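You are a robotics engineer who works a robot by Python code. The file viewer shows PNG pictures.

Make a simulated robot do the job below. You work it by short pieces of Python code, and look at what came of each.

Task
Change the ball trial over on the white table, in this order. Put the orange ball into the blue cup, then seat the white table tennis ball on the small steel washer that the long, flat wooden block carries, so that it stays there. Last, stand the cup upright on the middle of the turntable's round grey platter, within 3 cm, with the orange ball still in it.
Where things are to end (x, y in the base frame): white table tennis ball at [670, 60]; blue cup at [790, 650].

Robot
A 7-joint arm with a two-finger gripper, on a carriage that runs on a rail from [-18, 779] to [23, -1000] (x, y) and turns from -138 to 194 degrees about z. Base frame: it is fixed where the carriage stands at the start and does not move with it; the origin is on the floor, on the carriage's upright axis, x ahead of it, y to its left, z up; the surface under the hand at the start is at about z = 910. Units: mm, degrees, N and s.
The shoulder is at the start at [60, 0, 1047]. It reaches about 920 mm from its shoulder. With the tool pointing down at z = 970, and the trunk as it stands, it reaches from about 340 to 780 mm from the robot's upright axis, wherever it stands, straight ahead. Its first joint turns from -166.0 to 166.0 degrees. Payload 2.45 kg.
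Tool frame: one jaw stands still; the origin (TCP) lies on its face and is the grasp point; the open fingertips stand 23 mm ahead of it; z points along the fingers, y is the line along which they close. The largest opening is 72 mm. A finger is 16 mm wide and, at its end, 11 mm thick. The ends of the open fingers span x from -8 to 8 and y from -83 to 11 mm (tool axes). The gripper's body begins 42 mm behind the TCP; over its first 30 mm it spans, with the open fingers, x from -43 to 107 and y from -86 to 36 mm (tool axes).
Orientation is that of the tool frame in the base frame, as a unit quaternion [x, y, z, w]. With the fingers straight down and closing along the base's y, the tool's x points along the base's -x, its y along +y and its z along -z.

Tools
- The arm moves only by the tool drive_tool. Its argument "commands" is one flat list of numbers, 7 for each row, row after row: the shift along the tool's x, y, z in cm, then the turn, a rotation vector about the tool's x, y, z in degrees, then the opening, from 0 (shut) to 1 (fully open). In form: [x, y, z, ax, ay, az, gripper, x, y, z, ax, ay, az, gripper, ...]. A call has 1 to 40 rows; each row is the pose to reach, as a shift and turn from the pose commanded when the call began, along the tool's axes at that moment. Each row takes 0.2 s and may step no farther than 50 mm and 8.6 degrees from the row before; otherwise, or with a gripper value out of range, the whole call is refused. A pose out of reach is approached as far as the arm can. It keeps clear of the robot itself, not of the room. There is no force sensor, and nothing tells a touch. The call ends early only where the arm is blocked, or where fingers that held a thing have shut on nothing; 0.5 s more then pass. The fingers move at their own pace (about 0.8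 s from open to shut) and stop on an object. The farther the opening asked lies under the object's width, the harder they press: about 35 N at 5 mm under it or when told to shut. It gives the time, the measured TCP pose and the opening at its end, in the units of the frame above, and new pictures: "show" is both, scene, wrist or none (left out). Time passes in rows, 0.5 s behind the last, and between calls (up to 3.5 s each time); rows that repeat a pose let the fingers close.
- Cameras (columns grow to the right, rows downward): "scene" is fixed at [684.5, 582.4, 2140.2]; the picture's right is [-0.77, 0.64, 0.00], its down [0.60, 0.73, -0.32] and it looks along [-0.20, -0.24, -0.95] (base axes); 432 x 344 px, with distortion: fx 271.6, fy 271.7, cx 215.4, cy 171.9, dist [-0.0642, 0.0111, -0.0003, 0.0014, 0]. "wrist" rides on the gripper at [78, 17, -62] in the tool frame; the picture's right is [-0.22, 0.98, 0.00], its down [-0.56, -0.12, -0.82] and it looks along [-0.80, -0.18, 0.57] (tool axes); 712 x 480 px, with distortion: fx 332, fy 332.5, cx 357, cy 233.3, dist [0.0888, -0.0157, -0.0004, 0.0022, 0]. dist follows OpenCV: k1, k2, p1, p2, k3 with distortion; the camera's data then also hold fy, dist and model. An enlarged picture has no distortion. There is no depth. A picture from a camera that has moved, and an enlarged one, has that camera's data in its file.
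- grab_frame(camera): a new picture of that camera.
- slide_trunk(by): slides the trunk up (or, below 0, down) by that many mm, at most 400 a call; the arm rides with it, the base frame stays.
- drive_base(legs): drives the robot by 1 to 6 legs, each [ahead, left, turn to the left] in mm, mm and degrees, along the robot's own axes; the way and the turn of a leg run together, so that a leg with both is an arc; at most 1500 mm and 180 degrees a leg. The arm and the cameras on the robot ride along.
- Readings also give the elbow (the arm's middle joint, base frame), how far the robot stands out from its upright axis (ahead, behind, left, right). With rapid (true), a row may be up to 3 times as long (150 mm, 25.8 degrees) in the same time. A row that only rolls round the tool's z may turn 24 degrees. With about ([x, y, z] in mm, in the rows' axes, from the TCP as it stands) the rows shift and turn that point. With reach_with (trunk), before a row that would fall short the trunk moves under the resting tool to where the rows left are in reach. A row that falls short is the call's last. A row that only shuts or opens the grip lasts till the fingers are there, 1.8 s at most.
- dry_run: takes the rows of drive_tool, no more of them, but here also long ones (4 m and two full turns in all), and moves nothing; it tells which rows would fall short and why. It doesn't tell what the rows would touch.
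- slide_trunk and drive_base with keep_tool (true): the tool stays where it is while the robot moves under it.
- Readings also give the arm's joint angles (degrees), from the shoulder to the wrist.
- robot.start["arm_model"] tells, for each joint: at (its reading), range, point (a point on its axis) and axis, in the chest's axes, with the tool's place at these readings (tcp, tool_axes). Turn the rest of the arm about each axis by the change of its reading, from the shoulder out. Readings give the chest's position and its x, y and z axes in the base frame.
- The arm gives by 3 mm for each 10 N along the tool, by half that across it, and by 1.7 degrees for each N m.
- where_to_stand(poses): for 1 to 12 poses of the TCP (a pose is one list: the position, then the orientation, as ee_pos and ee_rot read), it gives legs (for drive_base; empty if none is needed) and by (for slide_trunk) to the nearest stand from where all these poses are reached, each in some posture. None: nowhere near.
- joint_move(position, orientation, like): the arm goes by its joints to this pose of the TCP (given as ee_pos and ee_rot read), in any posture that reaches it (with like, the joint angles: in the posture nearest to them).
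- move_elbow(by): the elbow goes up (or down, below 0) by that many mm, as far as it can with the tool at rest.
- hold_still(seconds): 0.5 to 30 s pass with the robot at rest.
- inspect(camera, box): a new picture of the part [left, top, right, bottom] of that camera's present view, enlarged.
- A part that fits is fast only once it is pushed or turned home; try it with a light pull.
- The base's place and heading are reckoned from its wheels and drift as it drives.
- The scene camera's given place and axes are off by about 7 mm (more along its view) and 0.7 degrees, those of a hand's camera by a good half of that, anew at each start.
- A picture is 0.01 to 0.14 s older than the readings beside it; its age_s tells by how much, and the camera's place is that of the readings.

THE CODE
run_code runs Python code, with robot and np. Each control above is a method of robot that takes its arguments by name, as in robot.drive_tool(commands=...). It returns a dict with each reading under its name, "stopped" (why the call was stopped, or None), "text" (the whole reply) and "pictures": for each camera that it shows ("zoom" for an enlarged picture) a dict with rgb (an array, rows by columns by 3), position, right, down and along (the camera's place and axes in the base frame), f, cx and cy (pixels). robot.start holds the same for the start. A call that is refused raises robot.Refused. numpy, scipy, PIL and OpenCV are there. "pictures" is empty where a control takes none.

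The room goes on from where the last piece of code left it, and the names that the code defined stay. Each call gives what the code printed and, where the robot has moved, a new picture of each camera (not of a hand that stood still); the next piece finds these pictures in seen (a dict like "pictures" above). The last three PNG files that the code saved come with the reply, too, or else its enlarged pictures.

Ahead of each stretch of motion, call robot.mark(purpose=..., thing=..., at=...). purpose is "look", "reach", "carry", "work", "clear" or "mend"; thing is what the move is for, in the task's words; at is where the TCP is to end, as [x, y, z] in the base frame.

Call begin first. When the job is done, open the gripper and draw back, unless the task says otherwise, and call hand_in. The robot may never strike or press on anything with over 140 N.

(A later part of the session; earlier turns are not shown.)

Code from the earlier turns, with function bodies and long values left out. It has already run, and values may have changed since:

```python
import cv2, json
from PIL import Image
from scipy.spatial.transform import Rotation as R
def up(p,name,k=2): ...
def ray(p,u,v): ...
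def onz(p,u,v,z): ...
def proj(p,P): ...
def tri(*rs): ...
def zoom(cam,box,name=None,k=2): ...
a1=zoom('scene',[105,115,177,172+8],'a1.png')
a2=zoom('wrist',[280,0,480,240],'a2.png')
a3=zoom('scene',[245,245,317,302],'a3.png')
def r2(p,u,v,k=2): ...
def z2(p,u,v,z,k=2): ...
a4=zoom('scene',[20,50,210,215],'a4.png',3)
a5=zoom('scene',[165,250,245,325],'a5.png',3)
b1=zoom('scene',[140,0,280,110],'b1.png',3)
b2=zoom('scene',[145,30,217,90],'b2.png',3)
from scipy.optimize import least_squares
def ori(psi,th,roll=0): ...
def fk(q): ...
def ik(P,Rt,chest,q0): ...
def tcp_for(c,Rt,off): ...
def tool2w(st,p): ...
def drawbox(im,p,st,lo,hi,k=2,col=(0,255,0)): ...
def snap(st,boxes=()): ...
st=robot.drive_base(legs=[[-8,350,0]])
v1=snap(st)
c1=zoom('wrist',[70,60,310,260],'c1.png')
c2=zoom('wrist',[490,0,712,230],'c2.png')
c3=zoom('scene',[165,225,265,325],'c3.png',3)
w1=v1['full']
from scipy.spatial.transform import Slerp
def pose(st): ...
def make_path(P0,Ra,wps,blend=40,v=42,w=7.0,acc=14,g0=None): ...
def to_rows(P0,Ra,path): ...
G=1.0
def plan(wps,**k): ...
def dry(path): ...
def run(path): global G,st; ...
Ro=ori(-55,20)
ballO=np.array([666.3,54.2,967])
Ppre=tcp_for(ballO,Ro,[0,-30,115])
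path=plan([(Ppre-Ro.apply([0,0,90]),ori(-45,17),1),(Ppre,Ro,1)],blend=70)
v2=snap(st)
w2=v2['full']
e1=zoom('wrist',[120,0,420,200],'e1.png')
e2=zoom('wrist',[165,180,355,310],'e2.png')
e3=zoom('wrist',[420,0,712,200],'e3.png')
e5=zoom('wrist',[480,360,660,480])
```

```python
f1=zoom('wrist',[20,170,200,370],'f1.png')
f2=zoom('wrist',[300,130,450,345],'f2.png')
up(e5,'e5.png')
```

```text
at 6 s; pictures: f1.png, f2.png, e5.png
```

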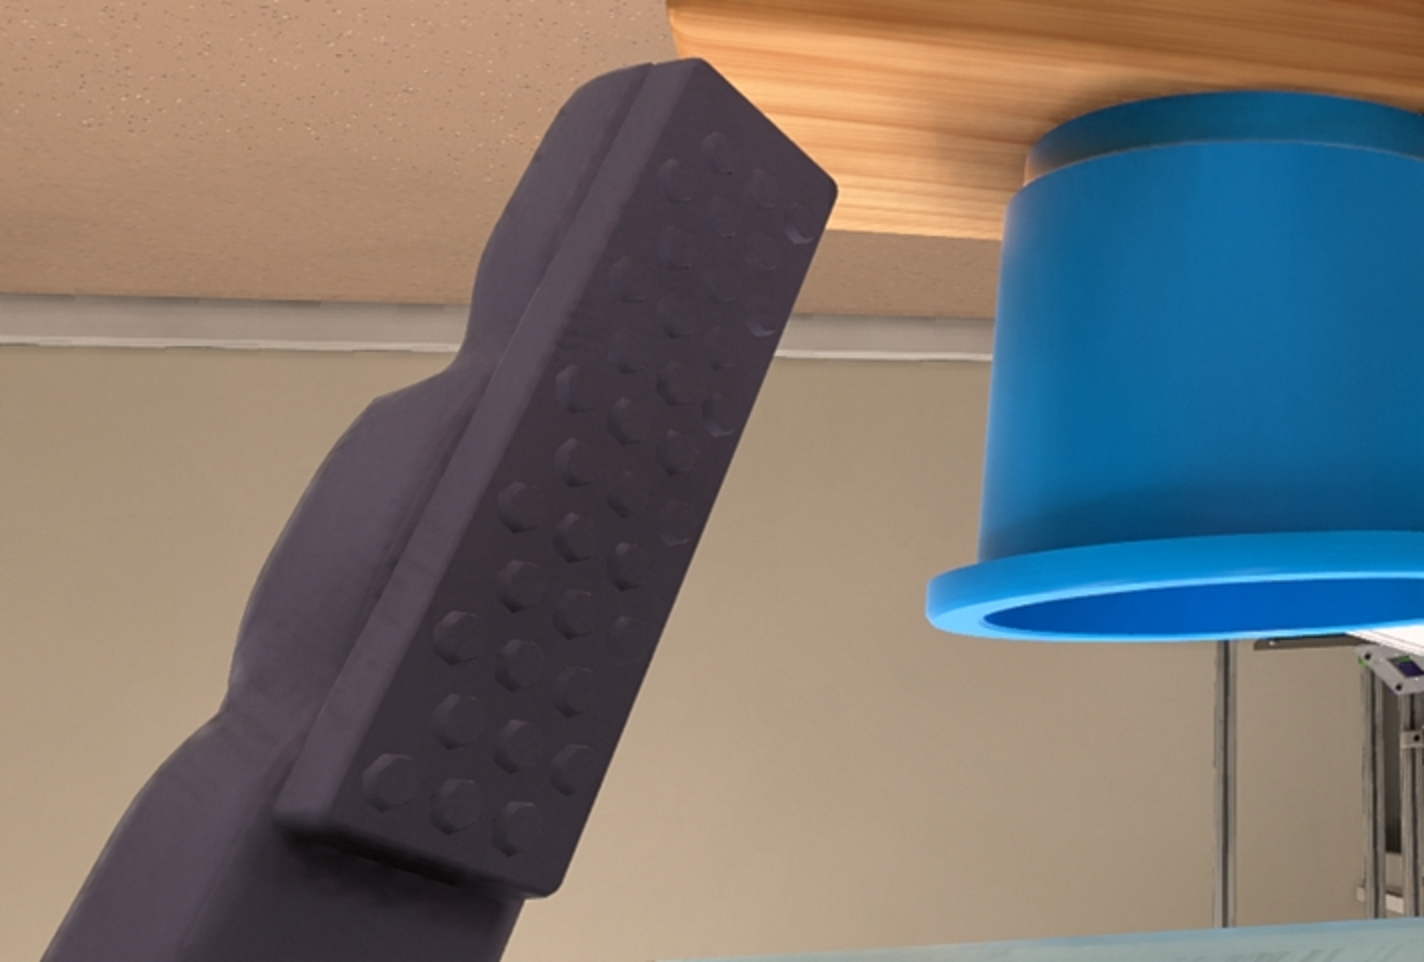

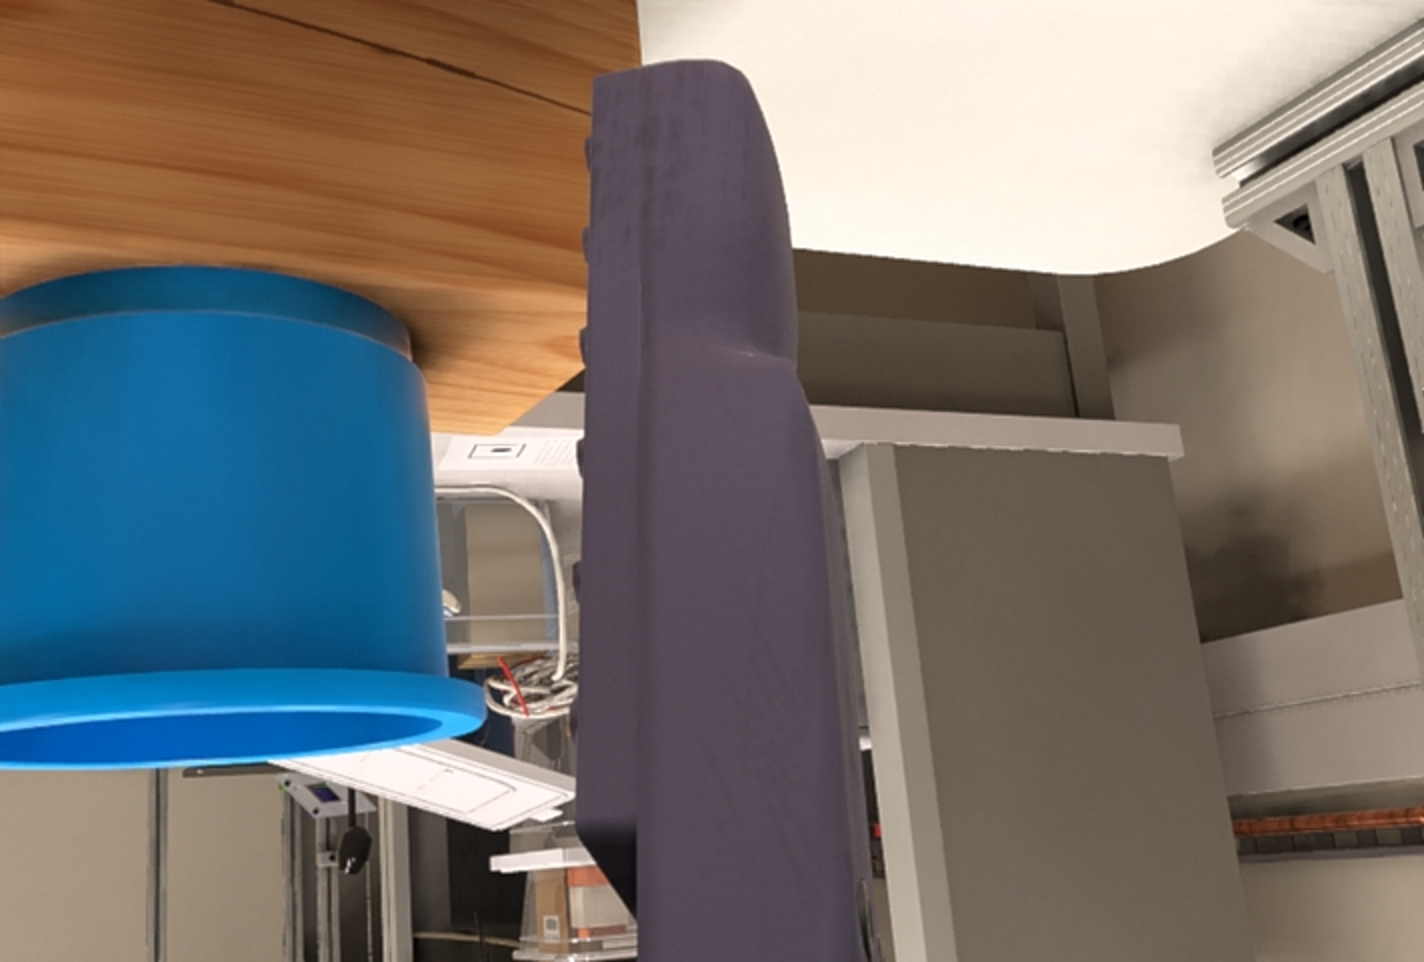

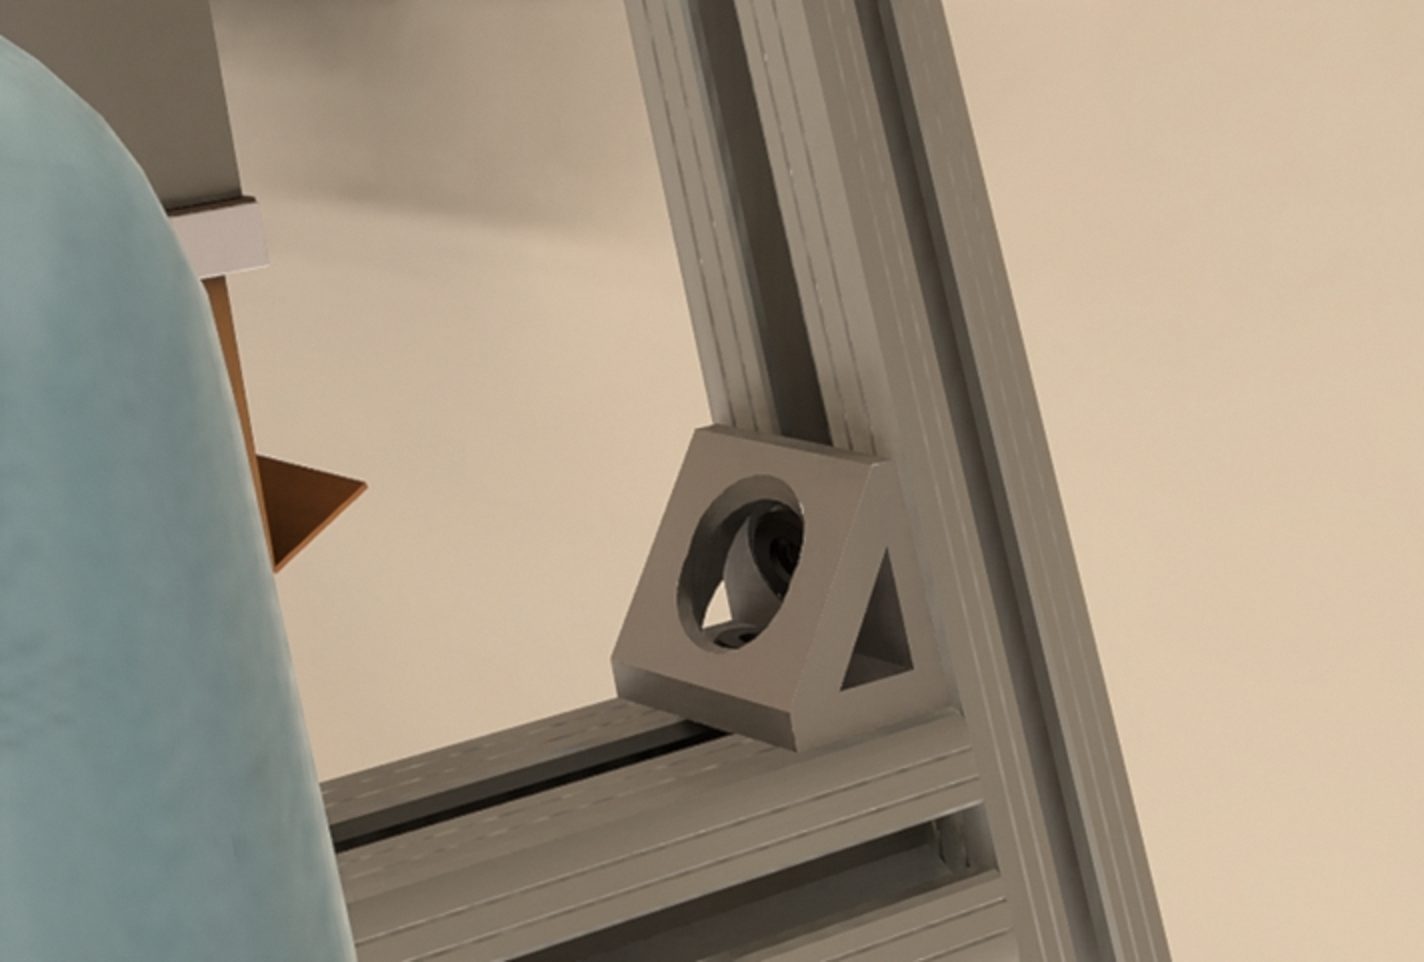

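```python
def cone(p,pts,k=2):
    D=np.array([r2(p,u,v,k)[1] for u,v in pts]);n=np.linalg.lstsq(D,np.ones(len(D)),rcond=None)[0]
    return n/np.linalg.norm(n),np.arccos(1/np.linalg.norm(n))
from scipy.ndimage import map_coordinates,gaussian_filter
def refine_sphere(p,pts,k=2,win=5,save=None):
    a,h=cone(p,pts,k);img=gaussian_filter(p['rgb'].astype(float),(0.8,0.8,0))
    for it in range(3):
        u=np.cross(a,[0.1,0.2,1]);u/=np.linalg.norm(u);v=np.cross(a,u);c=proj(p,p['position']+100*a);E=[]
        for t in np.linspace(0,2*np.pi,120,endpoint=False):
            q=proj(p,p['position']+100*(a*np.cos(h)+np.sin(h)*(u*np.cos(t)+v*np.sin(t))));n=(q-c)/np.linalg.norm(q-c)
            s=np.arange(-win,win+.01,.25);X=q+s[:,None]*n
            if X.min()<0 or X[:,0].max()>img.shape[1]-1 or X[:,1].max()>img.shape[0]-1: continue
            I=np.stack([map_coordinates(img[...,ch],[X[:,1],X[:,0]],order=1) for ch in range(3)],1)
            g=np.linalg.norm(I[4:]-I[:-4],axis=1);E.append(X[2+g.argmax()])
        E=np.array(E);D=np.array([ray(p,*e)[1] for e in E]);m=np.ones(len(E),bool)
        for j in range(8):
            n=np.linalg.lstsq(D[m],np.ones(m.sum()),rcond=None)[0];a=n/np.linalg.norm(n);h=np.arccos(1/np.linalg.norm(n))
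            r=np.abs(np.arccos(D@a)-h);m=r<=np.percentile(r,65)
        win=max(2,win*.6)
    if save:
        im=cv2.resize(p['rgb'],None,fx=2,fy=2,interpolation=cv2.INTER_CUBIC)
        for e,mm in zip(E,m): cv2.circle(im,tuple(int(round(x)) for x in (e+.5)*2-.5),2,(0,255,0) if mm else (255,0,255),-1)
        Image.fromarray(im).save(save)
    return a,h
VS={0:pose(robot.start),1:pose(v1['st']),2:pose(v2['st'])}
OB=[];SP=[]
def ob(view,p,name,u,v,k=2,s=0.6): o,d=r2(p,u,v,k);OB.append((view,o,d,name,s))
def sp(view,p,name,pts,k=2,rad='rO',**kw):
    a,h=refine_sphere(p,pts,k,**kw);SP.append((view,np.array(p['position']),a,h,name,rad));OB.append((view,np.array(p['position']),a,name,0.25));return a,h
def circ(u,v,a,b=None): b=b or a;return [(u+a*np.cos(t),v+b*np.sin(t)) for t in np.linspace(0,2*np.pi,8,endpoint=False)]
sp(0,a2,'O',circ(904,561,46,49));sp(1,c1,'O',circ(891,570,51));sp(2,e1,'O',circ(900,203,173,198),win=8);sp('s',a1,'O',circ(456,519,41,40),win=3)
ob(0,a2,'knot',913,691,s=.3);ob(1,c1,'knot',1019,685,s=.3);ob(2,e3,'knot',208,258,s=.3);ob('s',a1,'knot',301,655,s=.5)
ob(0,a2,'LTn+',1030,97,s=1.5);ob(1,c1,'LTn+',797,143,s=1.5);ob('s',a1,'LTn+',793,415,s=1.5)
ob(0,a2,'LBn+',1014,49,s=1);ob(1,c1,'LBn+',816,82,s=1);ob('s',a1,'LBn+',800,444,s=1)
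ob(0,a2,'LTn-',741,181,s=1);ob(1,c1,'LTn-',539,213,s=1);ob('s',a1,'LTn-',675,286,s=1)
ob(0,a2,'LTf-',852,785,s=1);ob(1,c1,'LTf-',1018,775,s=1);ob(2,e3,'LTf-',386,485,s=1)
ob(0,a2,'LTf+',1043,753,s=1);ob(1,c1,'LTf+',1199,743,s=1);ob(2,e3,'LTf+',934,14,s=1)
ob(0,a2,'STn+',582,473,s=1.5);ob(1,c1,'STn+',438,505,s=1.5);ob(2,e1,'STn+',56,812,s=1.5);ob('s',a1,'STn+',468,211,s=1.5)
ob(0,a2,'SBn+',585,324,s=1);ob(1,c1,'SBn+',526,331,s=1);ob(2,e1,'SBn+',112,281,s=1);ob('s',a1,'SBn+',511,289,s=1)
ob(1,c1,'SBf+',777,640,s=1);ob(2,e1,'SBf+',1115,518,s=1);ob('s',a1,'SBf+',209,480,s=1)
ob(1,c1,'STn-',197,540,s=1);ob('s',a1,'STn-',367,70,s=1)
ob(1,c1,'STf+',724,801,s=1);ob('s',a1,'STf+',148,416,s=1.5)
ob(2,e2,'STf-',1197,351,s=1);ob('s',a1,'STf-',47,267,s=1)
ob(1,c1,'knot2',567,441,s=.5);ob(2,e1,'knot2',346,453,s=.3)
ob(1,c2,'plat',852,699,s=.4);ob('s',a5,'plat',629,490,3,s=.4)
ob(1,c2,'p1',951,453);ob('s',a5,'p1',912,230,3);ob(1,c2,'p2',541,748);ob('s',a5,'p2',394,189,3)
ob(1,c2,'p3',1189,645);ob('s',a5,'p3',876,805,3);ob(1,c2,'p4',780,877);ob('s',a5,'p4',334,762,3)
ob(1,c2,'h1',961,83);ob('s',c3,'h1',902,205,3);ob(1,c2,'h2',1105,48);ob('s',c3,'h2',956,268,3);ob(1,c2,'h3',606,306);ob('s',c3,'h3',689,124,3)
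ob(0,a2,'post',168,914);ob('s',b2,'post',168,887,3)
ob(2,e3,'foot',917,532,s=.7);ob(1,c1,'foot',1153,903,s=1.5);ob('s',a4,'foot',513,932,3,s=2)
def tool_ray(stt,p,u,v,k=2):
    o,d=r2(p,u,v,k);P,Rt=pose(stt);return Rt.inv().apply(o-P),Rt.inv().apply(d)
FG=[(tool_ray(st,f1,*uv),c) for uv,c in [((704,57),(1,-71.8,1)),((841,184),(-1,-71.8,1)),((327,828),(1,-71.8,-1)),((555,897),(-1,-71.8,-1))]]+\
   [(tool_ray(st,f2,*uv),c) for uv,c in [((594,76),(1,0,1)),((576,828),(1,0,-1))]]
RAD={'rO':(19,3),'rW':(20,.3)};PRI=[]
def corr(view,o,d,S):
    if view=='s': return o+S['sp'],R.from_rotvec(np.radians(S['sr'])).apply(d)
    P,Rt=VS[view];ot=Rt.inv().apply(o-P)+S['wp'];dt=R.from_rotvec(np.radians(S['wr'])).apply(Rt.inv().apply(d))
    e=S.get('v%s'%view,np.zeros(6));Rv=R.from_rotvec(np.radians(e[3:]))*Rt
    return P+e[:3]+Rv.apply(ot),Rv.apply(dt)
SOL={}
def BA(usef=True,verbose=True,fs=0.4):
    global SOL
    X={'wp':np.zeros(3),'wr':np.zeros(3),'sp':np.zeros(3),'sr':np.zeros(3),'pad':np.array([8.,23,23,0]),'rO':np.array([19.]),'rW':np.array([20.])}
    for v in VS:X['v%s'%v]=np.zeros(6)
    for n in dict.fromkeys(o[3] for o in OB):
        rs=[(o[1],o[2]) for o in OB if o[3]==n]
        X[n]=tri(*rs)[0] if len(rs)>1 else rs[0][0]+150*rs[0][1]
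    for k in X:
        if k in SOL:X[k]=SOL[k]
    ks=list(X);ix=np.cumsum([0]+[len(X[k]) for k in ks])
    un=lambda x:{k:x[ix[i]:ix[i+1]] for i,k in enumerate(ks)}
    vs=list(dict.fromkeys(o[0] for o in OB));grp={v:[o for o in OB if o[0]==v] for v in vs}
    arr={v:(np.array([o[1] for o in g]),np.array([o[2] for o in g]),[o[3] for o in g],np.array([o[4] for o in g])) for v,g in grp.items()}
    def f(x):
        S=un(x);r=[S['wp']/3,S['wr']/.35,S['sp']/8,S['sr']/.7,(S['pad']-[8,23,23,0])/[.6,.5,1.5,.4]]
        for k,(m,s) in RAD.items(): r.append((S[k]-m)/s)
        for v in VS:r.append(S['v%s'%v]/([3,3,.6,.12,.12,.4] if v==0 else [.5,.5,.5,.12,.12,.12]))
        for v,(o,d,ns,s) in arr.items():
            o,d=corr(v,o,d,S);r.append((np.cross(np.array([S[n] for n in ns])-o,d)/s[:,None]).ravel())
        for v,o,a,h,n,rad in SP:
            o,a=corr(v,o,a,S);D=np.linalg.norm(S[n]-o);r.append((D*np.sin(h)-S[rad])/(0.04+D*0.0003))
        if usef:
            Rw=R.from_rotvec(np.radians(S['wr']))
            for (o,d),c in FG:
                q=np.array([c[0]*S['pad'][0],c[1]+(S['pad'][3] if c[1]==0 else -S['pad'][3]),S['pad'][1] if c[2]>0 else -S['pad'][2]]);r.append(np.cross(q-o-S['wp'],Rw.apply(d))/fs)
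        for g in PRI:r.append(np.atleast_1d(g(S)))
        return np.concatenate(r)
    s=least_squares(f,np.concatenate([X[k] for k in ks]),loss='soft_l1',f_scale=2)
    SOL=un(s.x);sd=un(np.sqrt(np.diag(np.linalg.inv(s.jac.T@s.jac))))
    print('cost',s.cost,len(s.fun))
    for k in ks:
        if verbose is True or k in verbose:print(k,SOL[k],'+-',sd[k])
BA(False,['wp','wr','O','rO']);BA(True)
```

```text
cost 9.939645780389949 229
wp [-2.35 -1.59  1.32] +- [2.12 2.06 2.93]
wr [ 0.03 -0.25 -0.2 ] +- [0.18 0.2  0.25]
rO [17.67] +- [0.14]
O [670.38  55.2  968.76] +- [1.96 2.1  3.35]
cost 18.686171822389735 247
wp [-2.86 -0.19  4.73] +- [0.93 0.56 1.09]
wr [ 0.05 -0.41 -0.04] +- [0.14 0.16 0.19]
sp [ 0.6   5.43 10.51] +- [5.38 5.09 3.63]
sr [ 0.72 -0.05  0.03] +- [0.24 0.26 0.21]
pad [ 7.34 23.2  29.85 -0.08] +- [0.23 0.51 0.84 0.34]
rO [17.71] +- [0.12]
rW [20.] +- [0.3]
v0 [-0.85  0.95  0.01 -0.01 -0.03 -0.11] +- [1.54 1.42 0.56 0.11 0.1  0.2 ]
v1 [ 0.13 -0.11  0.04 -0.03 -0.01  0.  ] +- [0.49 0.49 0.48 0.1  0.1  0.1 ]
v2 [-0.11  0.06 -0.08  0.    0.    0.02] +- [0.49 0.49 0.49 0.11 0.11 0.11]
O [672.48  54.11 965.58] +- [0.8  1.55 1.26]
knot [762.01  55.49 947.07] +- [1.11 1.78 1.49]
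LTn+ [525.09 101.54 943.44] +- [1.35 1.76 2.63]
LBn+ [525.81 101.29 911.45] +- [1.09 1.59 2.08]
LTn- [528.54  15.04 945.25] +- [1.03 1.64 2.01]
LTf- [822.38  24.24 944.52] +- [2.25 2.21 2.19]
LTf+ [816.53 111.75 946.52] +- [2.65 2.02 2.5 ]
STn+ [585.17 -48.52 996.22] +- [1.12 1.82 1.7 ]
SBn+ [585.21 -48.88 911.13] +- [0.97 1.68 1.64]
SBf+ [749.97 -58.61 910.15] +- [1.35 2.36 2.15]
STn- [ 580.28 -135.59  997.12] +- [1.23 2.3  2.21]
STf+ [749.06 -56.87 996.57] +- [1.79 2.51 2.29]
STf- [ 745.25 -143.94  997.04] +- [1.29 2.51 1.9 ]
knot2 [617.1  -50.01 932.02] +- [0.87 1.65 1.32]
plat [785.21 644.96 965.02] +- [2.68 2.18 2.56]
p1 [670.13 642.19 964.66] +- [2.54 2.09 2.58]
p2 [787.59 530.3  964.65] +- [2.37 1.99 2.44]
p3 [782.69 759.56 965.07] +- [3.06 2.52 2.89]
p4 [900.32 647.79 965.29] +- [2.94 2.4  2.82]
h1 [559.45 617.33 939.89] +- [2.34 2.   2.7 ]
h2 [558.47 652.13 940.07] +- [2.45 2.11 2.75]
h3 [608.73 532.56 938.45] +- [2.14 1.78 2.51]
post [ 455.57  -74.6  1258.03] +- [1.45 1.82 1.54]
foot [967.35  22.8  922.57] +- [2.77 2.65 2.38]
at 6 s; pictures: none, as the robot has not moved
```

```python
PADM=[7.8,23,31,0];PADS=[.6,.4,6,.3]
def BA(usef=True,verbose=True,fs=0.4):
    global SOL
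    X={'wp':np.zeros(3),'wr':np.zeros(3),'sp':np.zeros(3),'sr':np.zeros(3),'pad':np.array([8.,23,23,0]),'rO':np.array([19.]),'rW':np.array([20.])}
    for v in VS:X['v%s'%v]=np.zeros(6)
    for n in dict.fromkeys(o[3] for o in OB):
        rs=[(o[1],o[2]) for o in OB if o[3]==n]
        X[n]=tri(*rs)[0] if len(rs)>1 else rs[0][0]+150*rs[0][1]
    for k in X:
        if k in SOL:X[k]=SOL[k]
    ks=list(X);ix=np.cumsum([0]+[len(X[k]) for k in ks])
    un=lambda x:{k:x[ix[i]:ix[i+1]] for i,k in enumerate(ks)}
    vs=list(dict.fromkeys(o[0] for o in OB));grp={v:[o for o in OB if o[0]==v] for v in vs}
    arr={v:(np.array([o[1] for o in g]),np.array([o[2] for o in g]),[o[3] for o in g],np.array([o[4] for o in g])) for v,g in grp.items()}
    def f(x):
        S=un(x);r=[S['wp']/3,S['wr']/.35,S['sp']/8,S['sr']/.7,(S['pad']-PADM)/PADS]
        for k,(m,s) in RAD.items(): r.append((S[k]-m)/s)
        for v in VS:r.append(S['v%s'%v]/([3,3,.6,.12,.12,.4] if v==0 else [.5,.5,.5,.12,.12,.12]))
        for v,(o,d,ns,s) in arr.items():
            o,d=corr(v,o,d,S);r.append((np.cross(np.array([S[n] for n in ns])-o,d)/s[:,None]).ravel())
        for v,o,a,h,n,rad in SP:
            o,a=corr(v,o,a,S);D=np.linalg.norm(S[n]-o);r.append((D*np.sin(h)-S[rad])/(0.04+D*0.0003))
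        if usef:
            Rw=R.from_rotvec(np.radians(S['wr']))
            for (o,d),c in FG:
                q=np.array([c[0]*S['pad'][0],c[1]+(S['pad'][3] if c[1]==0 else -S['pad'][3]),S['pad'][1] if c[2]>0 else -S['pad'][2]]);r.append(np.cross(q-o-S['wp'],Rw.apply(d))/fs)
        for g in PRI:r.append(np.atleast_1d(g(S)))
        return np.concatenate(r)
    s=least_squares(f,np.concatenate([X[k] for k in ks]),loss='soft_l1',f_scale=2)
    SOL=un(s.x);sd=un(np.sqrt(np.diag(np.linalg.inv(s.jac.T@s.jac))))
    print('cost',s.cost,len(s.fun))
    for k in ks:
        if verbose is True or k in verbose:print(k,SOL[k],'+-',sd[k])
BA(True,['wp','wr','pad','O','rO','knot','post','plat','STn+','SBn+'])
def cr(view,p,u,v,k=2): return corr(view,*r2(p,u,v,k),SOL)
def cz(view,p,u,v,z,k=2):
    o,d=cr(view,p,u,v,k);return o+d*(z-o[2])/d[2]
def cpic(view,p):
    q=dict(p);o,ax=corr(view,np.array(p['position']),np.array([p['right'],p['down'],p['along']]),SOL)
    q['position']=o;q['right'],q['down'],q['along']=ax;return q
# cup fit
def dcirc(o,d,c,r):
    t=np.linspace(0,2*np.pi,1440);Q=np.c_[c[0]+r*np.cos(t),c[1]+r*np.sin(t),np.full(len(t),c[2])]
    return np.linalg.norm(np.cross(Q-o,d),axis=1).min()
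CO=[('top',cr('s',a1,*x)) for x in [(78,180),(205,62),(110,100),(290,90)]]+[('lipb',cr('s',a1,*x)) for x in [(200,285),(290,251)]]+\
   [('top',cr(0,a2,*x)) for x in [(520,912),(410,885),(570,907),(364,825)]]+[('lipb',cr(0,a2,*x)) for x in [(510,716),(410,743),(570,722)]]+\
   [('top',cr(2,e2,*x)) for x in [(187,858),(1176,815),(450,900),(700,897),(1000,863),(700,797)]]+[('lipb',cr(2,e2,*x)) for x in [(700,738),(900,733),(400,761),(1100,747),(188,812)]]+\
   [('in',cr(2,e2,*x)) for x in [(272,863),(1106,826),(700,808),(700,885)]]+[('base',cr(2,e2,*x)) for x in [(690,71),(500,90),(380,128),(900,95),(1020,150)]]
def fc(x):
    cx,cy,zt,zl,zb,ro,ri,rb=x;m={'top':(zt,ro),'lipb':(zl,ro),'in':(zt,ri),'base':(zb,rb)}
    return [dcirc(o,d,[cx,cy,m[n][0]],m[n][1]) for n,(o,d) in CO]+[(zb-997)/2]
s=least_squares(fc,[667,-95,1068,1063,997,53,45,43],diff_step=1e-4);print(s.x,s.fun);CUP=s.x
for uv in [(265,770),(1115,735),(303,265),(1081,270)]:
    o,d=cr(2,e2,*uv);n=np.array([-d[1],d[0]]);n/=np.linalg.norm(n);print('body r',abs((CUP[:2]-o[:2])@n))
print('far top',cz('s',a4,177,703,SOL['post'][2],3),'post corners',[cz(0,a2,*x,SOL['post'][2]) for x in [(45,877),(208,852),(277,945)]])
for yy in (-55,-50,-45):
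    o,d=cr(2,e5,962,710);print('beam low edge at far post',o+d*(yy-o[1])/d[1])
print('white',cz('s',a3,539,269,931))
```

```text
cost 11.948350590175338 247
wp [-2.37  0.05  3.84] +- [0.81 0.5  0.95]
wr [ 0.01 -0.4  -0.09] +- [0.14 0.16 0.19]
pad [ 7.35 22.94 30.62  0.07] +- [0.23 0.4  0.73 0.27]
rO [17.72] +- [0.12]
O [672.36  54.89 966.18] +- [0.8  1.46 1.2 ]
knot [761.92  56.36 947.66] +- [1.11 1.68 1.44]
STn+ [585.13 -47.88 996.78] +- [1.12 1.77 1.66]
SBn+ [585.15 -48.2  911.66] +- [0.97 1.62 1.61]
plat [784.58 646.   965.92] +- [2.66 2.01 2.5 ]
post [ 455.6   -74.28 1258.67] +- [1.45 1.8  1.48]
[ 667.81  -92.51 1072.87 1067.67  997.89   51.12   43.04   38.54] [0.06 0.08 1.82 0.44 0.86 0.97 1.04 0.22 0.73 0.11 0.32 1.19 1.61 0.09
 0.04 0.12 0.62 0.35 0.25 0.18 0.04 0.17 0.16 0.45 0.18 0.16 0.27 0.2
 0.15 0.56 0.14 0.24 0.4  0.45]
body r 43.623896953104705
body r 44.63238524032465
body r 42.1291478961119
body r 43.082119550675195
far top [ 970.11  -63.5  1258.67] post corners [array([ 443.66,  -87.29, 1258.67]), array([ 443.43,  -62.12, 1258.67]), array([ 466.89,  -62.39, 1258.67])]
beam low edge at far post [ 962.51  -55.   1221.98]
beam low edge at far post [ 955.59  -50.   1219.47]
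beam low edge at far post [ 948.67  -45.   1216.96]
white [451.52 827.62 931.  ]
at 6 s; pictures: none, as the robot has not moved
```

```python
ballO=SOL['O'].copy()
Pg=tcp_for(ballO,Ro,[0,-19.7,13])
robot.mark(purpose='reach',thing='orange ball',at=[float(x) for x in Pg])
path=plan([(tcp_for(ballO,Ro,[0,-25,28]),Ro,1),(Pg,Ro,1)],blend=10,v=28,acc=8)
run(path)
v3=snap(st);VS[3]=pose(st)
g1=zoom('wrist',[170,90,430,290],'g1.png')
print((proj(cpic(3,g1),ballO)+.5)*2)
```

```text
t: 7.9
ee_pos: [689.1, 68.8, 981.5]
ee_rot: [0.455, 0.874, -0.083, 0.152]
gripper_width: 71.8
joint angles: [12.5, 51.2, -14.1, 68.3, -14.7, 52.2, 21.5]
elbow: [382.1, 254.9, 1270.7]
joints allow a turn about the tool's z of: [200.0, -220.0]
trunk travel left (down, up): [-530.0, 60.0]
robot x, y, heading: [-5.8, 343.3, -0.4]
stands out: [727.0, 228.0, 650.0, 1557.0]
chest position: [-6.5, 342.7, 1046.2]
chest axes: [[1.0, -0.0092, 0.0], [0.0092, 1.0, 0.0], [0.0, 0.0, 1.0]]
stopped None err [ 3.15 -1.03  3.1 ] [-0.17  0.36 -0.07]
[654.4  448.57]
at 8 s; pictures: scene, wrist, g1.png
```

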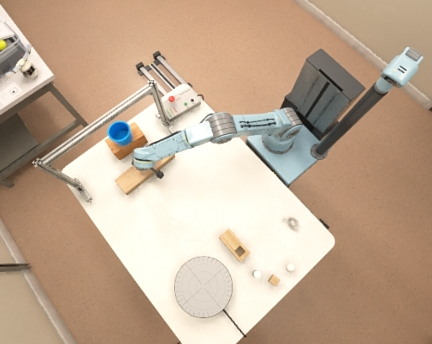

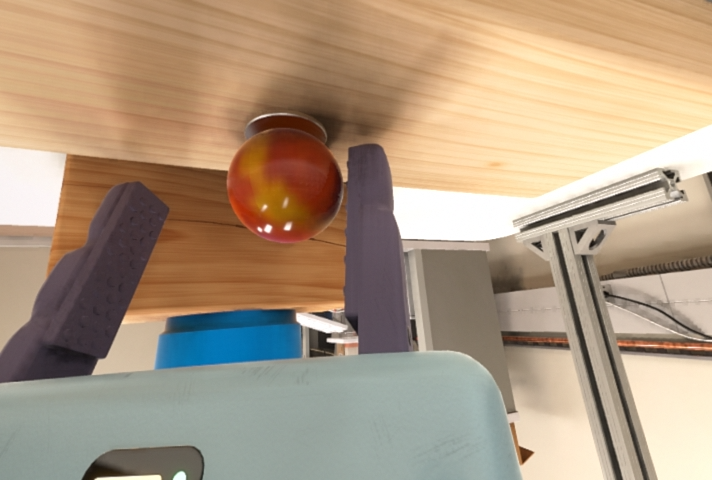

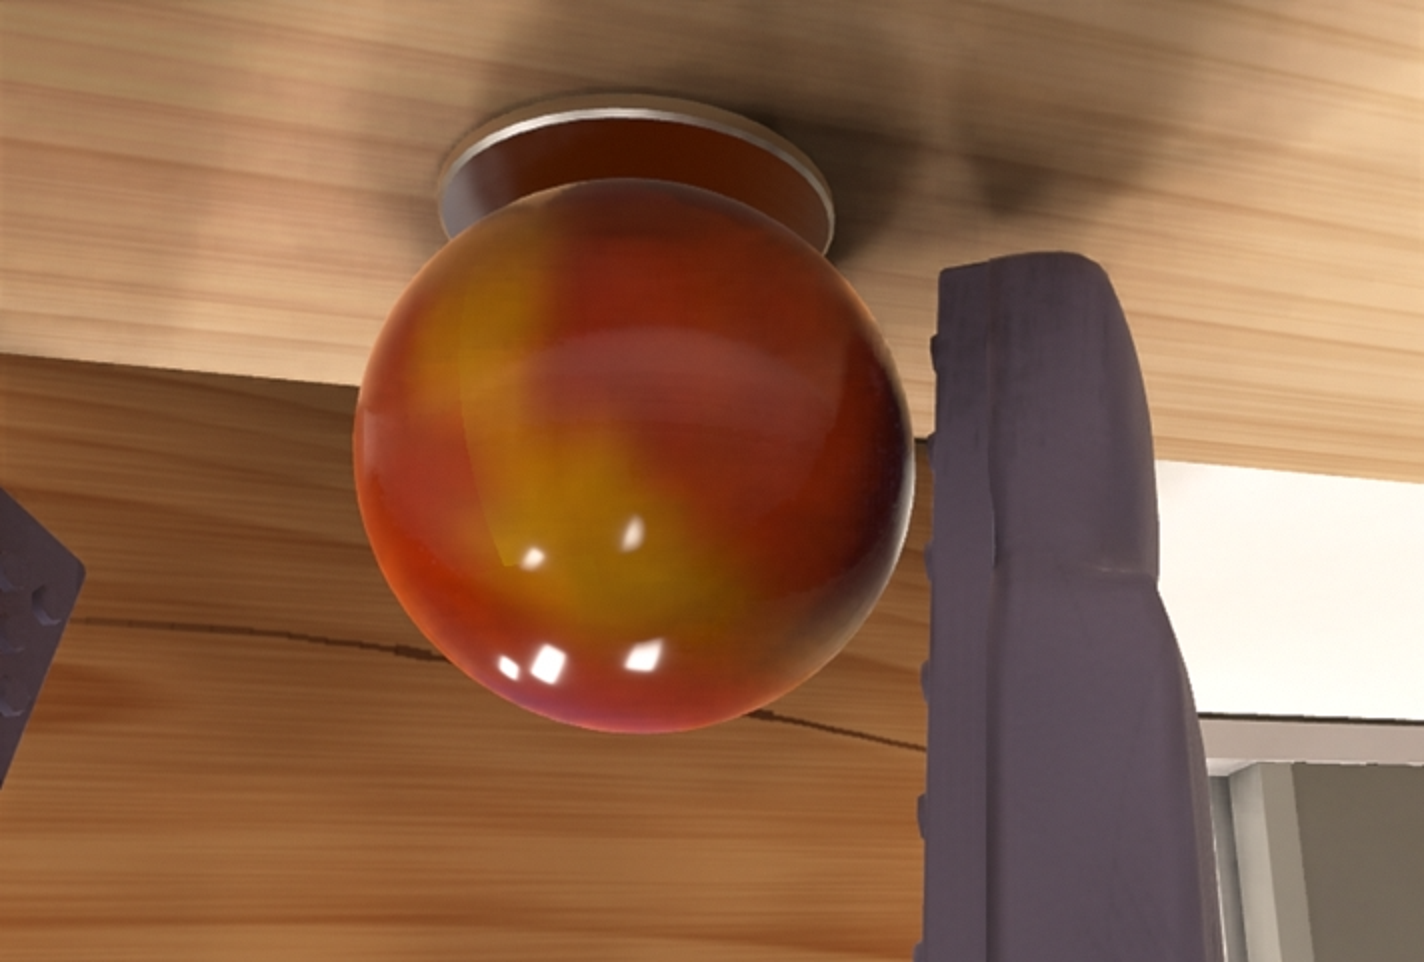

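```python
P00,R00=pose(robot.start);pw=robot.start['pictures']['wrist']
CAMP=R00.inv().apply(pw['position']-P00);CAMR=R00.inv()*R.from_matrix(np.array([pw['right'],pw['down'],pw['along']]).T)
def picpose(p):
    Rt=R.from_matrix(np.array([p['right'],p['down'],p['along']]).T)*CAMR.inv();return p['position']-Rt.apply(CAMP),Rt
for nm,p,s_ in [('w1',w1,v1['st']),('c1',c1,v1['st']),('w2',w2,v2['st']),('e1',e1,v2['st']),('f1',f1,v2['st']),('g1',g1,st),('seen',seen['wrist'],st)]:
    P,Rt=picpose(p);print(nm,P,P-pose(s_)[0],np.degrees((Rt*pose(s_)[1].inv()).as_rotvec()))
```

```text
w1 [ 376.49  347.65 1320.23] [-0.91 -0.15  0.23] [-0.01 -0.02 -0.01]
c1 [ 376.49  347.65 1320.23] [-0.91 -0.15  0.23] [-0.01 -0.02 -0.01]
w2 [ 667.73  102.52 1072.51] [ 1.93 -0.98 -0.39] [-0.    0.11 -0.1 ]
e1 [ 667.73  102.52 1072.51] [ 1.93 -0.98 -0.39] [-0.    0.11 -0.1 ]
f1 [ 667.73  102.52 1072.51] [ 1.93 -0.98 -0.39] [-0.    0.11 -0.1 ]
g1 [688.53  70.49 982.85] [-0.57  1.69  1.35] [-0.08 -0.17 -0.17]
seen [688.53  70.49 982.85] [-0.57  1.69  1.35] [-0.08 -0.17 -0.17]
at 8 s; pictures: none, as the robot has not moved
```

```python
import inspect as _i
VSIG=[.9,.9,.9,.15,.15,.15]
def BA(usef=True,verbose=True,fs=0.4):
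    global SOL
    X={'wp':np.zeros(3),'wr':np.zeros(3),'sp':np.zeros(3),'sr':np.zeros(3),'pad':np.array([8.,23,23,0]),'rO':np.array([19.]),'rW':np.array([20.])}
    for v in VS:X['v%s'%v]=np.zeros(6)
    for n in dict.fromkeys(o[3] for o in OB):
        rs=[(o[1],o[2]) for o in OB if o[3]==n]
        X[n]=tri(*rs)[0] if len(rs)>1 else rs[0][0]+150*rs[0][1]
    for k in X:
        if k in SOL:X[k]=SOL[k]
    ks=list(X);ix=np.cumsum([0]+[len(X[k]) for k in ks])
    un=lambda x:{k:x[ix[i]:ix[i+1]] for i,k in enumerate(ks)}
    vs=list(dict.fromkeys(o[0] for o in OB));grp={v:[o for o in OB if o[0]==v] for v in vs}
    arr={v:(np.array([o[1] for o in g]),np.array([o[2] for o in g]),[o[3] for o in g],np.array([o[4] for o in g])) for v,g in grp.items()}
    def f(x):
        S=un(x);r=[S['wp']/3,S['wr']/.35,S['sp']/8,S['sr']/.7,(S['pad']-PADM)/PADS]
        for k,(m,s) in RAD.items(): r.append((S[k]-m)/s)
        for v in VS:r.append(S['v%s'%v]/([3,3,1,.15,.15,.4] if v==0 else VSIG))
        for v,(o,d,ns,s) in arr.items():
            o,d=corr(v,o,d,S);r.append((np.cross(np.array([S[n] for n in ns])-o,d)/s[:,None]).ravel())
        for v,o,a,h,n,rad in SP:
            o,a=corr(v,o,a,S);D=np.linalg.norm(S[n]-o);r.append((D*np.sin(h)-S[rad])/(0.04+D*0.0003))
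        if usef:
            Rw=R.from_rotvec(np.radians(S['wr']))
            for (o,d),c in FG:
                q=np.array([c[0]*S['pad'][0],c[1]+(S['pad'][3] if c[1]==0 else -S['pad'][3]),S['pad'][1] if c[2]>0 else -S['pad'][2]]);r.append(np.cross(q-o-S['wp'],Rw.apply(d))/fs)
        for g in PRI:r.append(np.atleast_1d(g(S)))
        return np.concatenate(r)
    s=least_squares(f,np.concatenate([X[k] for k in ks]),loss='soft_l1',f_scale=2)
    SOL=un(s.x);sd=un(np.sqrt(np.diag(np.linalg.inv(s.jac.T@s.jac))))
    print('cost',s.cost,len(s.fun))
    for k in ks:
        if verbose is True or k in verbose:print(k,SOL[k],'+-',sd[k])
VS[1]=picpose(w1);VS[2]=picpose(w2);VS[3]=picpose(g1)
a,h=sp(3,g1,'O',circ(634,456,281,279),win=8)
w3=v3['full'];ob(3,w3,'knot',495,165,1,s=.7)
BA(True,['wp','wr','pad','O','rO','knot','v1','v2','v3'])
def ball_in_tool(p,a,h,r):
    P,Rt=picpose(p);return CAMP+SOL['wp']+R.from_rotvec(np.radians(SOL['wr'])).apply(Rt.inv().apply(a))*r/np.sin(h)
for r in (17.5,SOL['rO'][0]): print(r,ball_in_tool(g1,a,h,r))
```

```text
cost 13.181008575952884 260
wp [-2.38 -0.08  3.74] +- [0.81 0.52 0.96]
wr [-0.04 -0.36 -0.13] +- [0.15 0.16 0.21]
pad [ 7.35 22.94 30.63  0.04] +- [0.23 0.4  0.73 0.28]
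rO [17.67] +- [0.11]
v1 [ 0.5  -0.29  0.14 -0.04 -0.03  0.01] +- [0.87 0.85 0.83 0.12 0.12 0.11]
v2 [-0.76  0.58  0.4   0.01  0.    0.02] +- [0.69 0.71 0.69 0.14 0.13 0.13]
v3 [ 0.22 -0.5  -0.62  0.    0.01  0.02] +- [0.71 0.74 0.76 0.15 0.14 0.15]
O [671.44  56.37 967.51] +- [0.8  1.43 1.09]
knot [760.52  57.94 949.13] +- [1.07 1.64 1.29]
17.5 [  4.68 -21.47  13.56]
17.666719765631747 [  4.   -21.83  14.24]
at 8 s; pictures: none, as the robot has not moved
```

```python
def rel(rows):
    global st,G
    st=robot.drive_tool(commands=[float(x) for r in rows for x in r]);G=rows[-1][6];print(st['text'],'\nstopped',st['stopped'])
sh=[0.38,-0.31,0.12,0,0,0]
robot.mark(purpose='reach',thing='orange ball',at=[float(x) for x in tool2w(st,np.array(sh[:3])*10)])
rel([sh+[56/72],sh+[42/72],sh+[31/72]])
v4=snap(st);g2=zoom('wrist',[170,90,430,290],'g2.png');VS[4]=picpose(g2);print(VS[4][0])
```

```text
t: 9.1
ee_pos: [684.2, 71.9, 978.7]
ee_rot: [0.455, 0.874, -0.083, 0.152]
gripper_width: 33.9
joint angles: [12.4, 50.8, -14.1, 70.1, -14.4, 50.8, 22.1]
elbow: [382.3, 258.3, 1274.0]
joints allow a turn about the tool's z of: [210.0, -220.0]
trunk travel left (down, up): [-530.0, 60.0]
robot x, y, heading: [-5.8, 343.3, -0.4]
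stands out: [722.0, 228.0, 650.0, 1557.0]
chest position: [-6.5, 342.7, 1046.2]
chest axes: [[1.0, -0.0092, 0.0], [0.0092, 1.0, 0.0], [0.0, 0.0, 1.0]] 
stopped None
[684.88  71.04 978.37]
at 9 s; pictures: scene, wrist, g2.png
```

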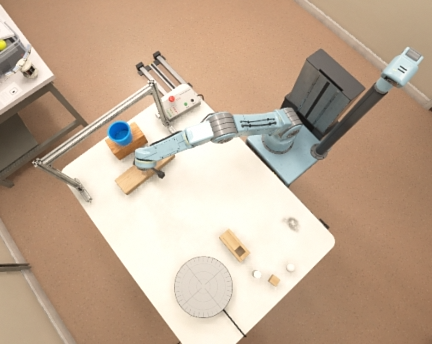

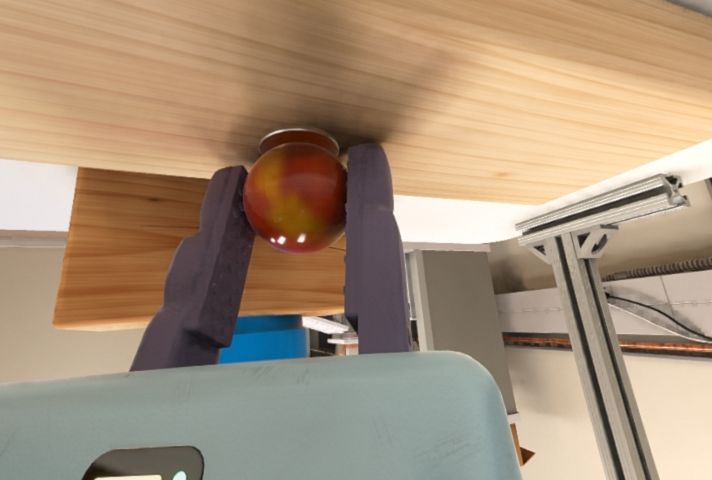

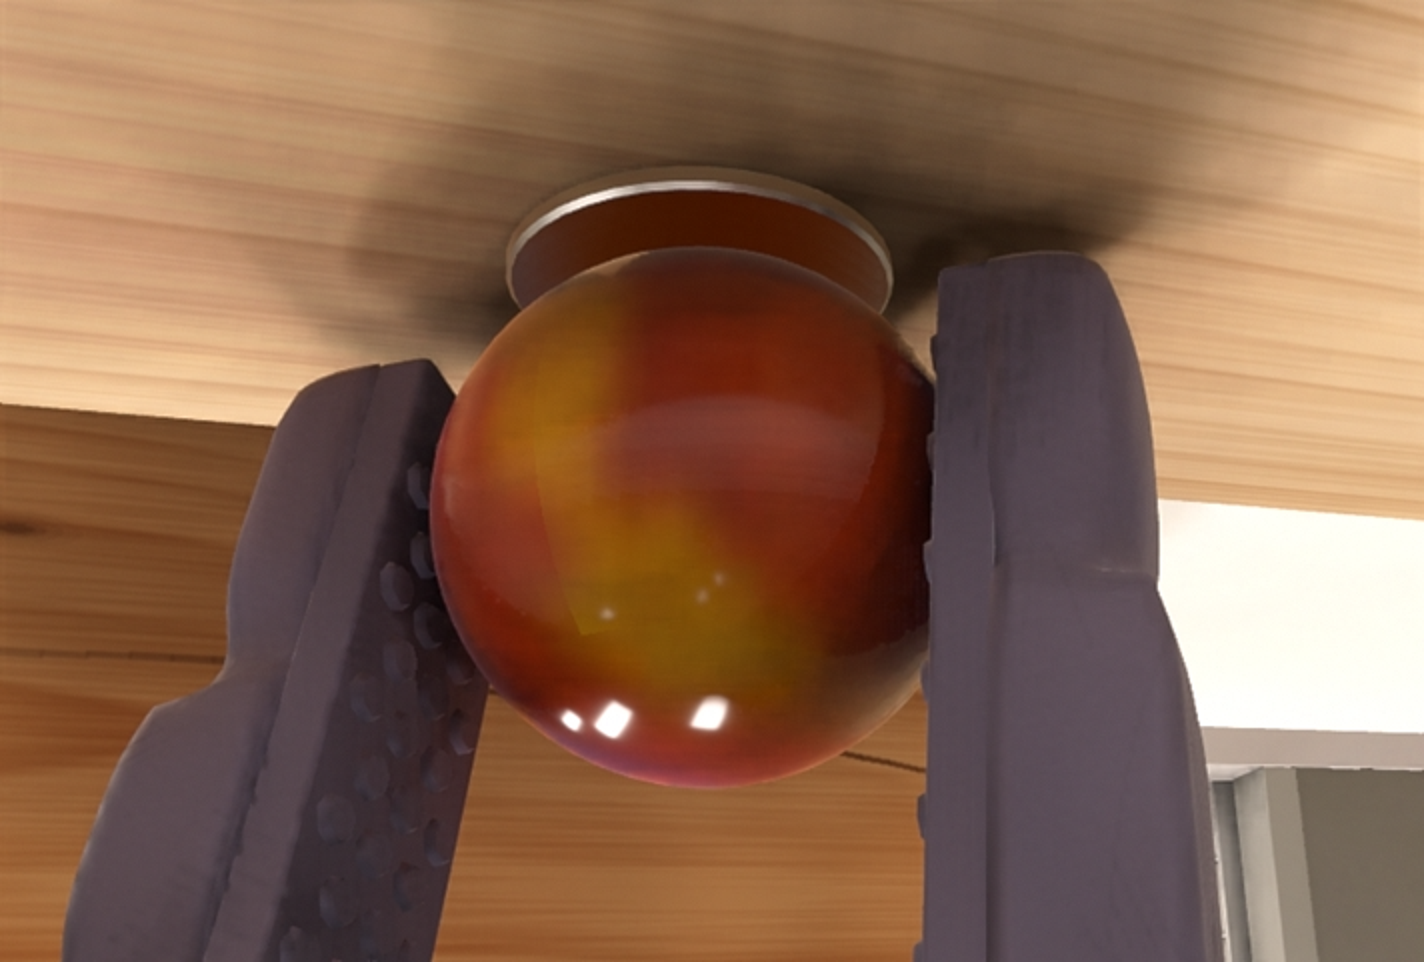

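```python
a,h=refine_sphere(g2,circ(702,518,272,270),win=8);BT=ball_in_tool(g2,a,h,17.65);print('ball in tool',BT, tool2w(st,BT))
Rw=R.from_rotvec(np.radians(SOL['wr']))
def tray(p,u,v,k=1):
    P,Rt=picpose(p);o,d=r2(p,u,v,k);return CAMP+SOL['wp'],R.from_rotvec(np.radians(SOL['wr'])).apply(Rt.inv().apply(d))
w4=v4['full']
for uv in [(0,384),(130,371),(300,357),(440,351),(470,357),(492,378),(505,420),(520,478)]:
    o,d=tray(w4,*uv);print(uv,o+d*(-42-o[2])/d[2], o+d*(20-o[0])/d[0])
for uv in [(1100,262),(1155,480),(1160,585),(1200,720),(1230,950)]:
    o,d=tray(g2,*uv,2);print('fixed back',o+d*(0-o[0])/d[0])
for uv in [(300,390),(230,590),(225,672),(152,708),(65,930)]:
    o,d=tray(g2,*uv,2);print('moving back',o+d*(5-o[0])/d[0])
q=cpic('s',b2);P00,R00=pose(robot.start)
for nm,z,px in [('j6',-182,470),('ring',-105,345),('wrist',-130,310)]:
    print(nm,px/3/q['f']*((tool2w(robot.start,[0,0,z])-q['position'])@q['along']))
im=cv2.resize(b2['rgb'],None,fx=3,fy=3,interpolation=cv2.INTER_CUBIC)
drawbox(im,q,robot.start,[-8,0,-42],[8,11,23],3);drawbox(im,q,robot.start,[-20,-86,-95],[20,20,-42],3,(255,0,0));drawbox(im,q,robot.start,[-43,-28,-100],[-20,10,-50],3,(255,255,0))
drawbox(im,q,robot.start,[72,0,-90],[107,36,-48],3,(0,255,255))
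Image.fromarray(im).save('ov.png')
```

```text
ball in tool [ -0.48 -18.71  12.31] [671.46  57.34 967.42]
(0, 384) [ 17.91 -68.51 -42.  ] [ 20.   -65.47 -42.57]
(130, 371) [ 18.53 -39.91 -42.  ] [ 20.   -38.48 -42.4 ]
(300, 357) [ 18.43  -6.58 -42.  ] [ 20.    -5.96 -42.43]
(440, 351) [ 17.07  17.51 -42.  ] [ 20.    17.45 -42.78]
(470, 357) [ 12.56  22.45 -42.  ] [ 20.    21.73 -43.85]
(492, 378) [ -4.72  27.64 -42.  ] [ 20.    24.15 -46.83]
(505, 420) [-77.2   38.88 -42.  ] [ 20.    24.52 -52.01]
(520, 478) [3293.65 -463.11  -42.  ] [ 20.    24.6  -58.04]
fixed back [ 0.    8.24 30.52]
fixed back [ 0.   10.78  9.84]
fixed back [ 0.   10.56  1.62]
fixed back [ 0.   12.15 -8.17]
fixed back [  0.    12.57 -22.16]
moving back [  5.   -48.93  25.6 ]
moving back [  5.   -49.24   7.54]
moving back [  5.   -47.61   0.76]
moving back [  5.   -52.09  -1.3 ]
moving back [  5.   -52.75 -16.47]
j6 85.50954721978214
ring 68.43802717457686
wrist 59.84077761607271
at 9 s; pictures: ov.png
```

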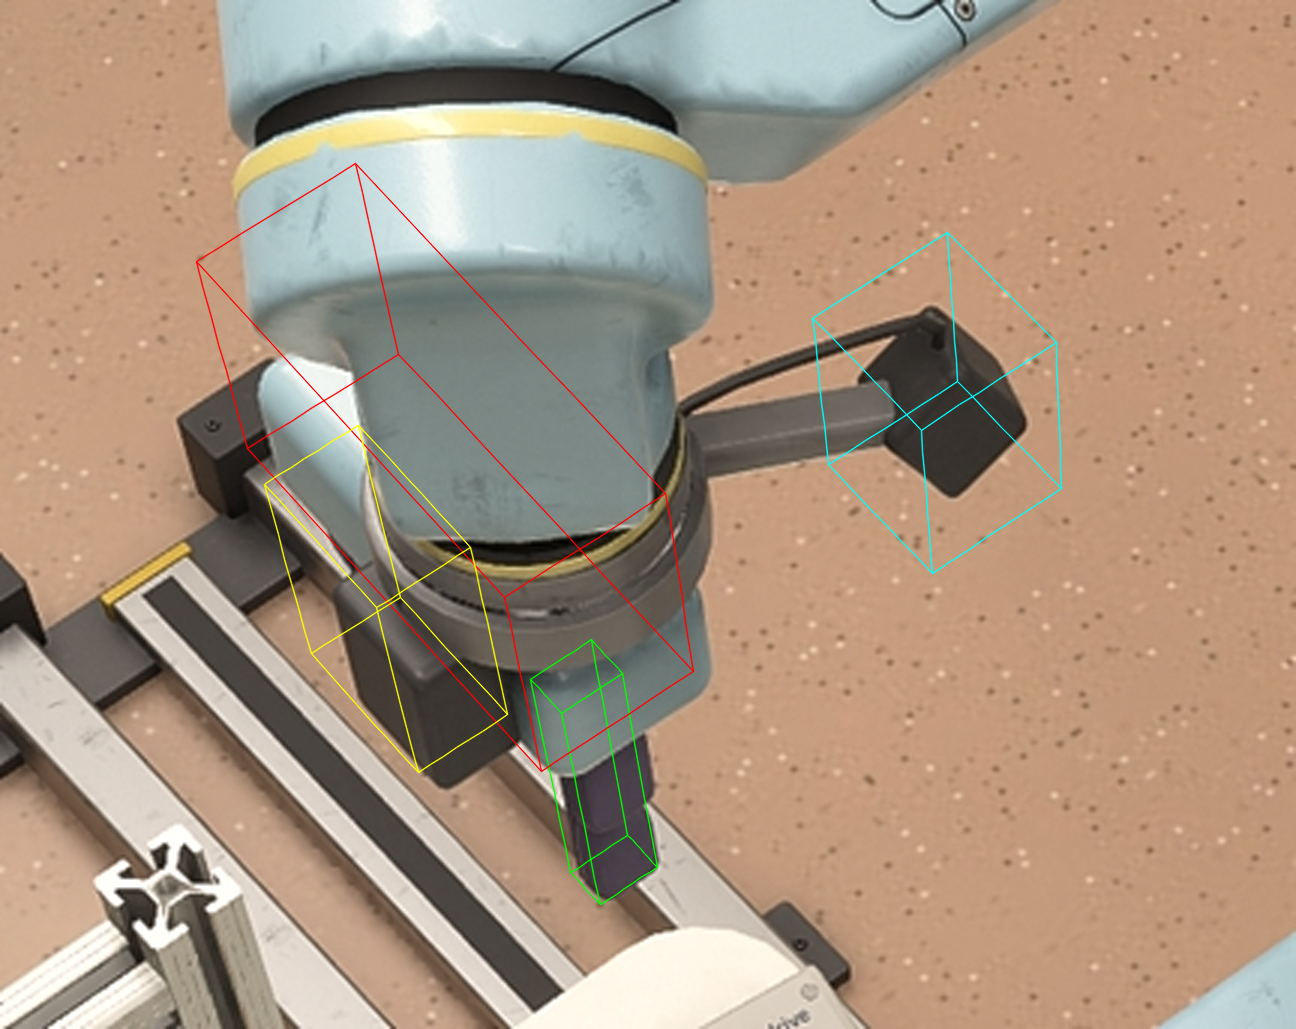

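```python
def fkw(q,stt):
    C=np.array(stt['chest axes']).T;c=np.array(stt['chest position']);p,r,pts,axs=fk(np.array(q))
    return C@p+c,R.from_matrix(C)*r,pts@C.T+c,axs@C.T
def ring(c,a,r,n=36):
    u=np.cross(a,[.13,.21,.9]);u/=np.linalg.norm(u);v=np.cross(a,u);t=np.linspace(0,2*np.pi,n)
    return c+r*(np.cos(t)[:,None]*u+np.sin(t)[:,None]*v)
def drawl(im,q,pts,k,col): cv2.polylines(im,[np.round(np.array([(proj(q,x)+.5)*k-.5 for x in pts])).astype(np.int32)],False,col,1,cv2.LINE_AA)
h1=zoom('scene',[110,110,220,200])
for nm,p,s_ in [('o1.png',b1,robot.start),('o2.png',h1,st)]:
    q=cpic('s',p);im=cv2.resize(p['rgb'],None,fx=3,fy=3,interpolation=cv2.INTER_CUBIC)
    P,Rt,pts,axs=fkw(s_['joint angles'],s_);print(P,pts[5],axs[5])
    for t,col in [(10,(255,0,0)),(-15,(0,255,0)),(-40,(0,0,255)),(-70,(255,0,255))]: drawl(im,q,ring(pts[5]+t*axs[5],axs[5],43),3,col)
    drawl(im,q,[pts[4],pts[5],P],3,(0,0,0))
    Image.fromarray(im).save(nm)
```

```text
[ 384.3     8.74 1318.88] [ 384.08    8.72 1500.48] [ 0.5   0.71 -0.5 ]
[684.11  71.19 976.42] [ 649.83  122.85 1147.11] [ 0.58  0.57 -0.59]
at 9 s; pictures: o1.png, o2.png
```

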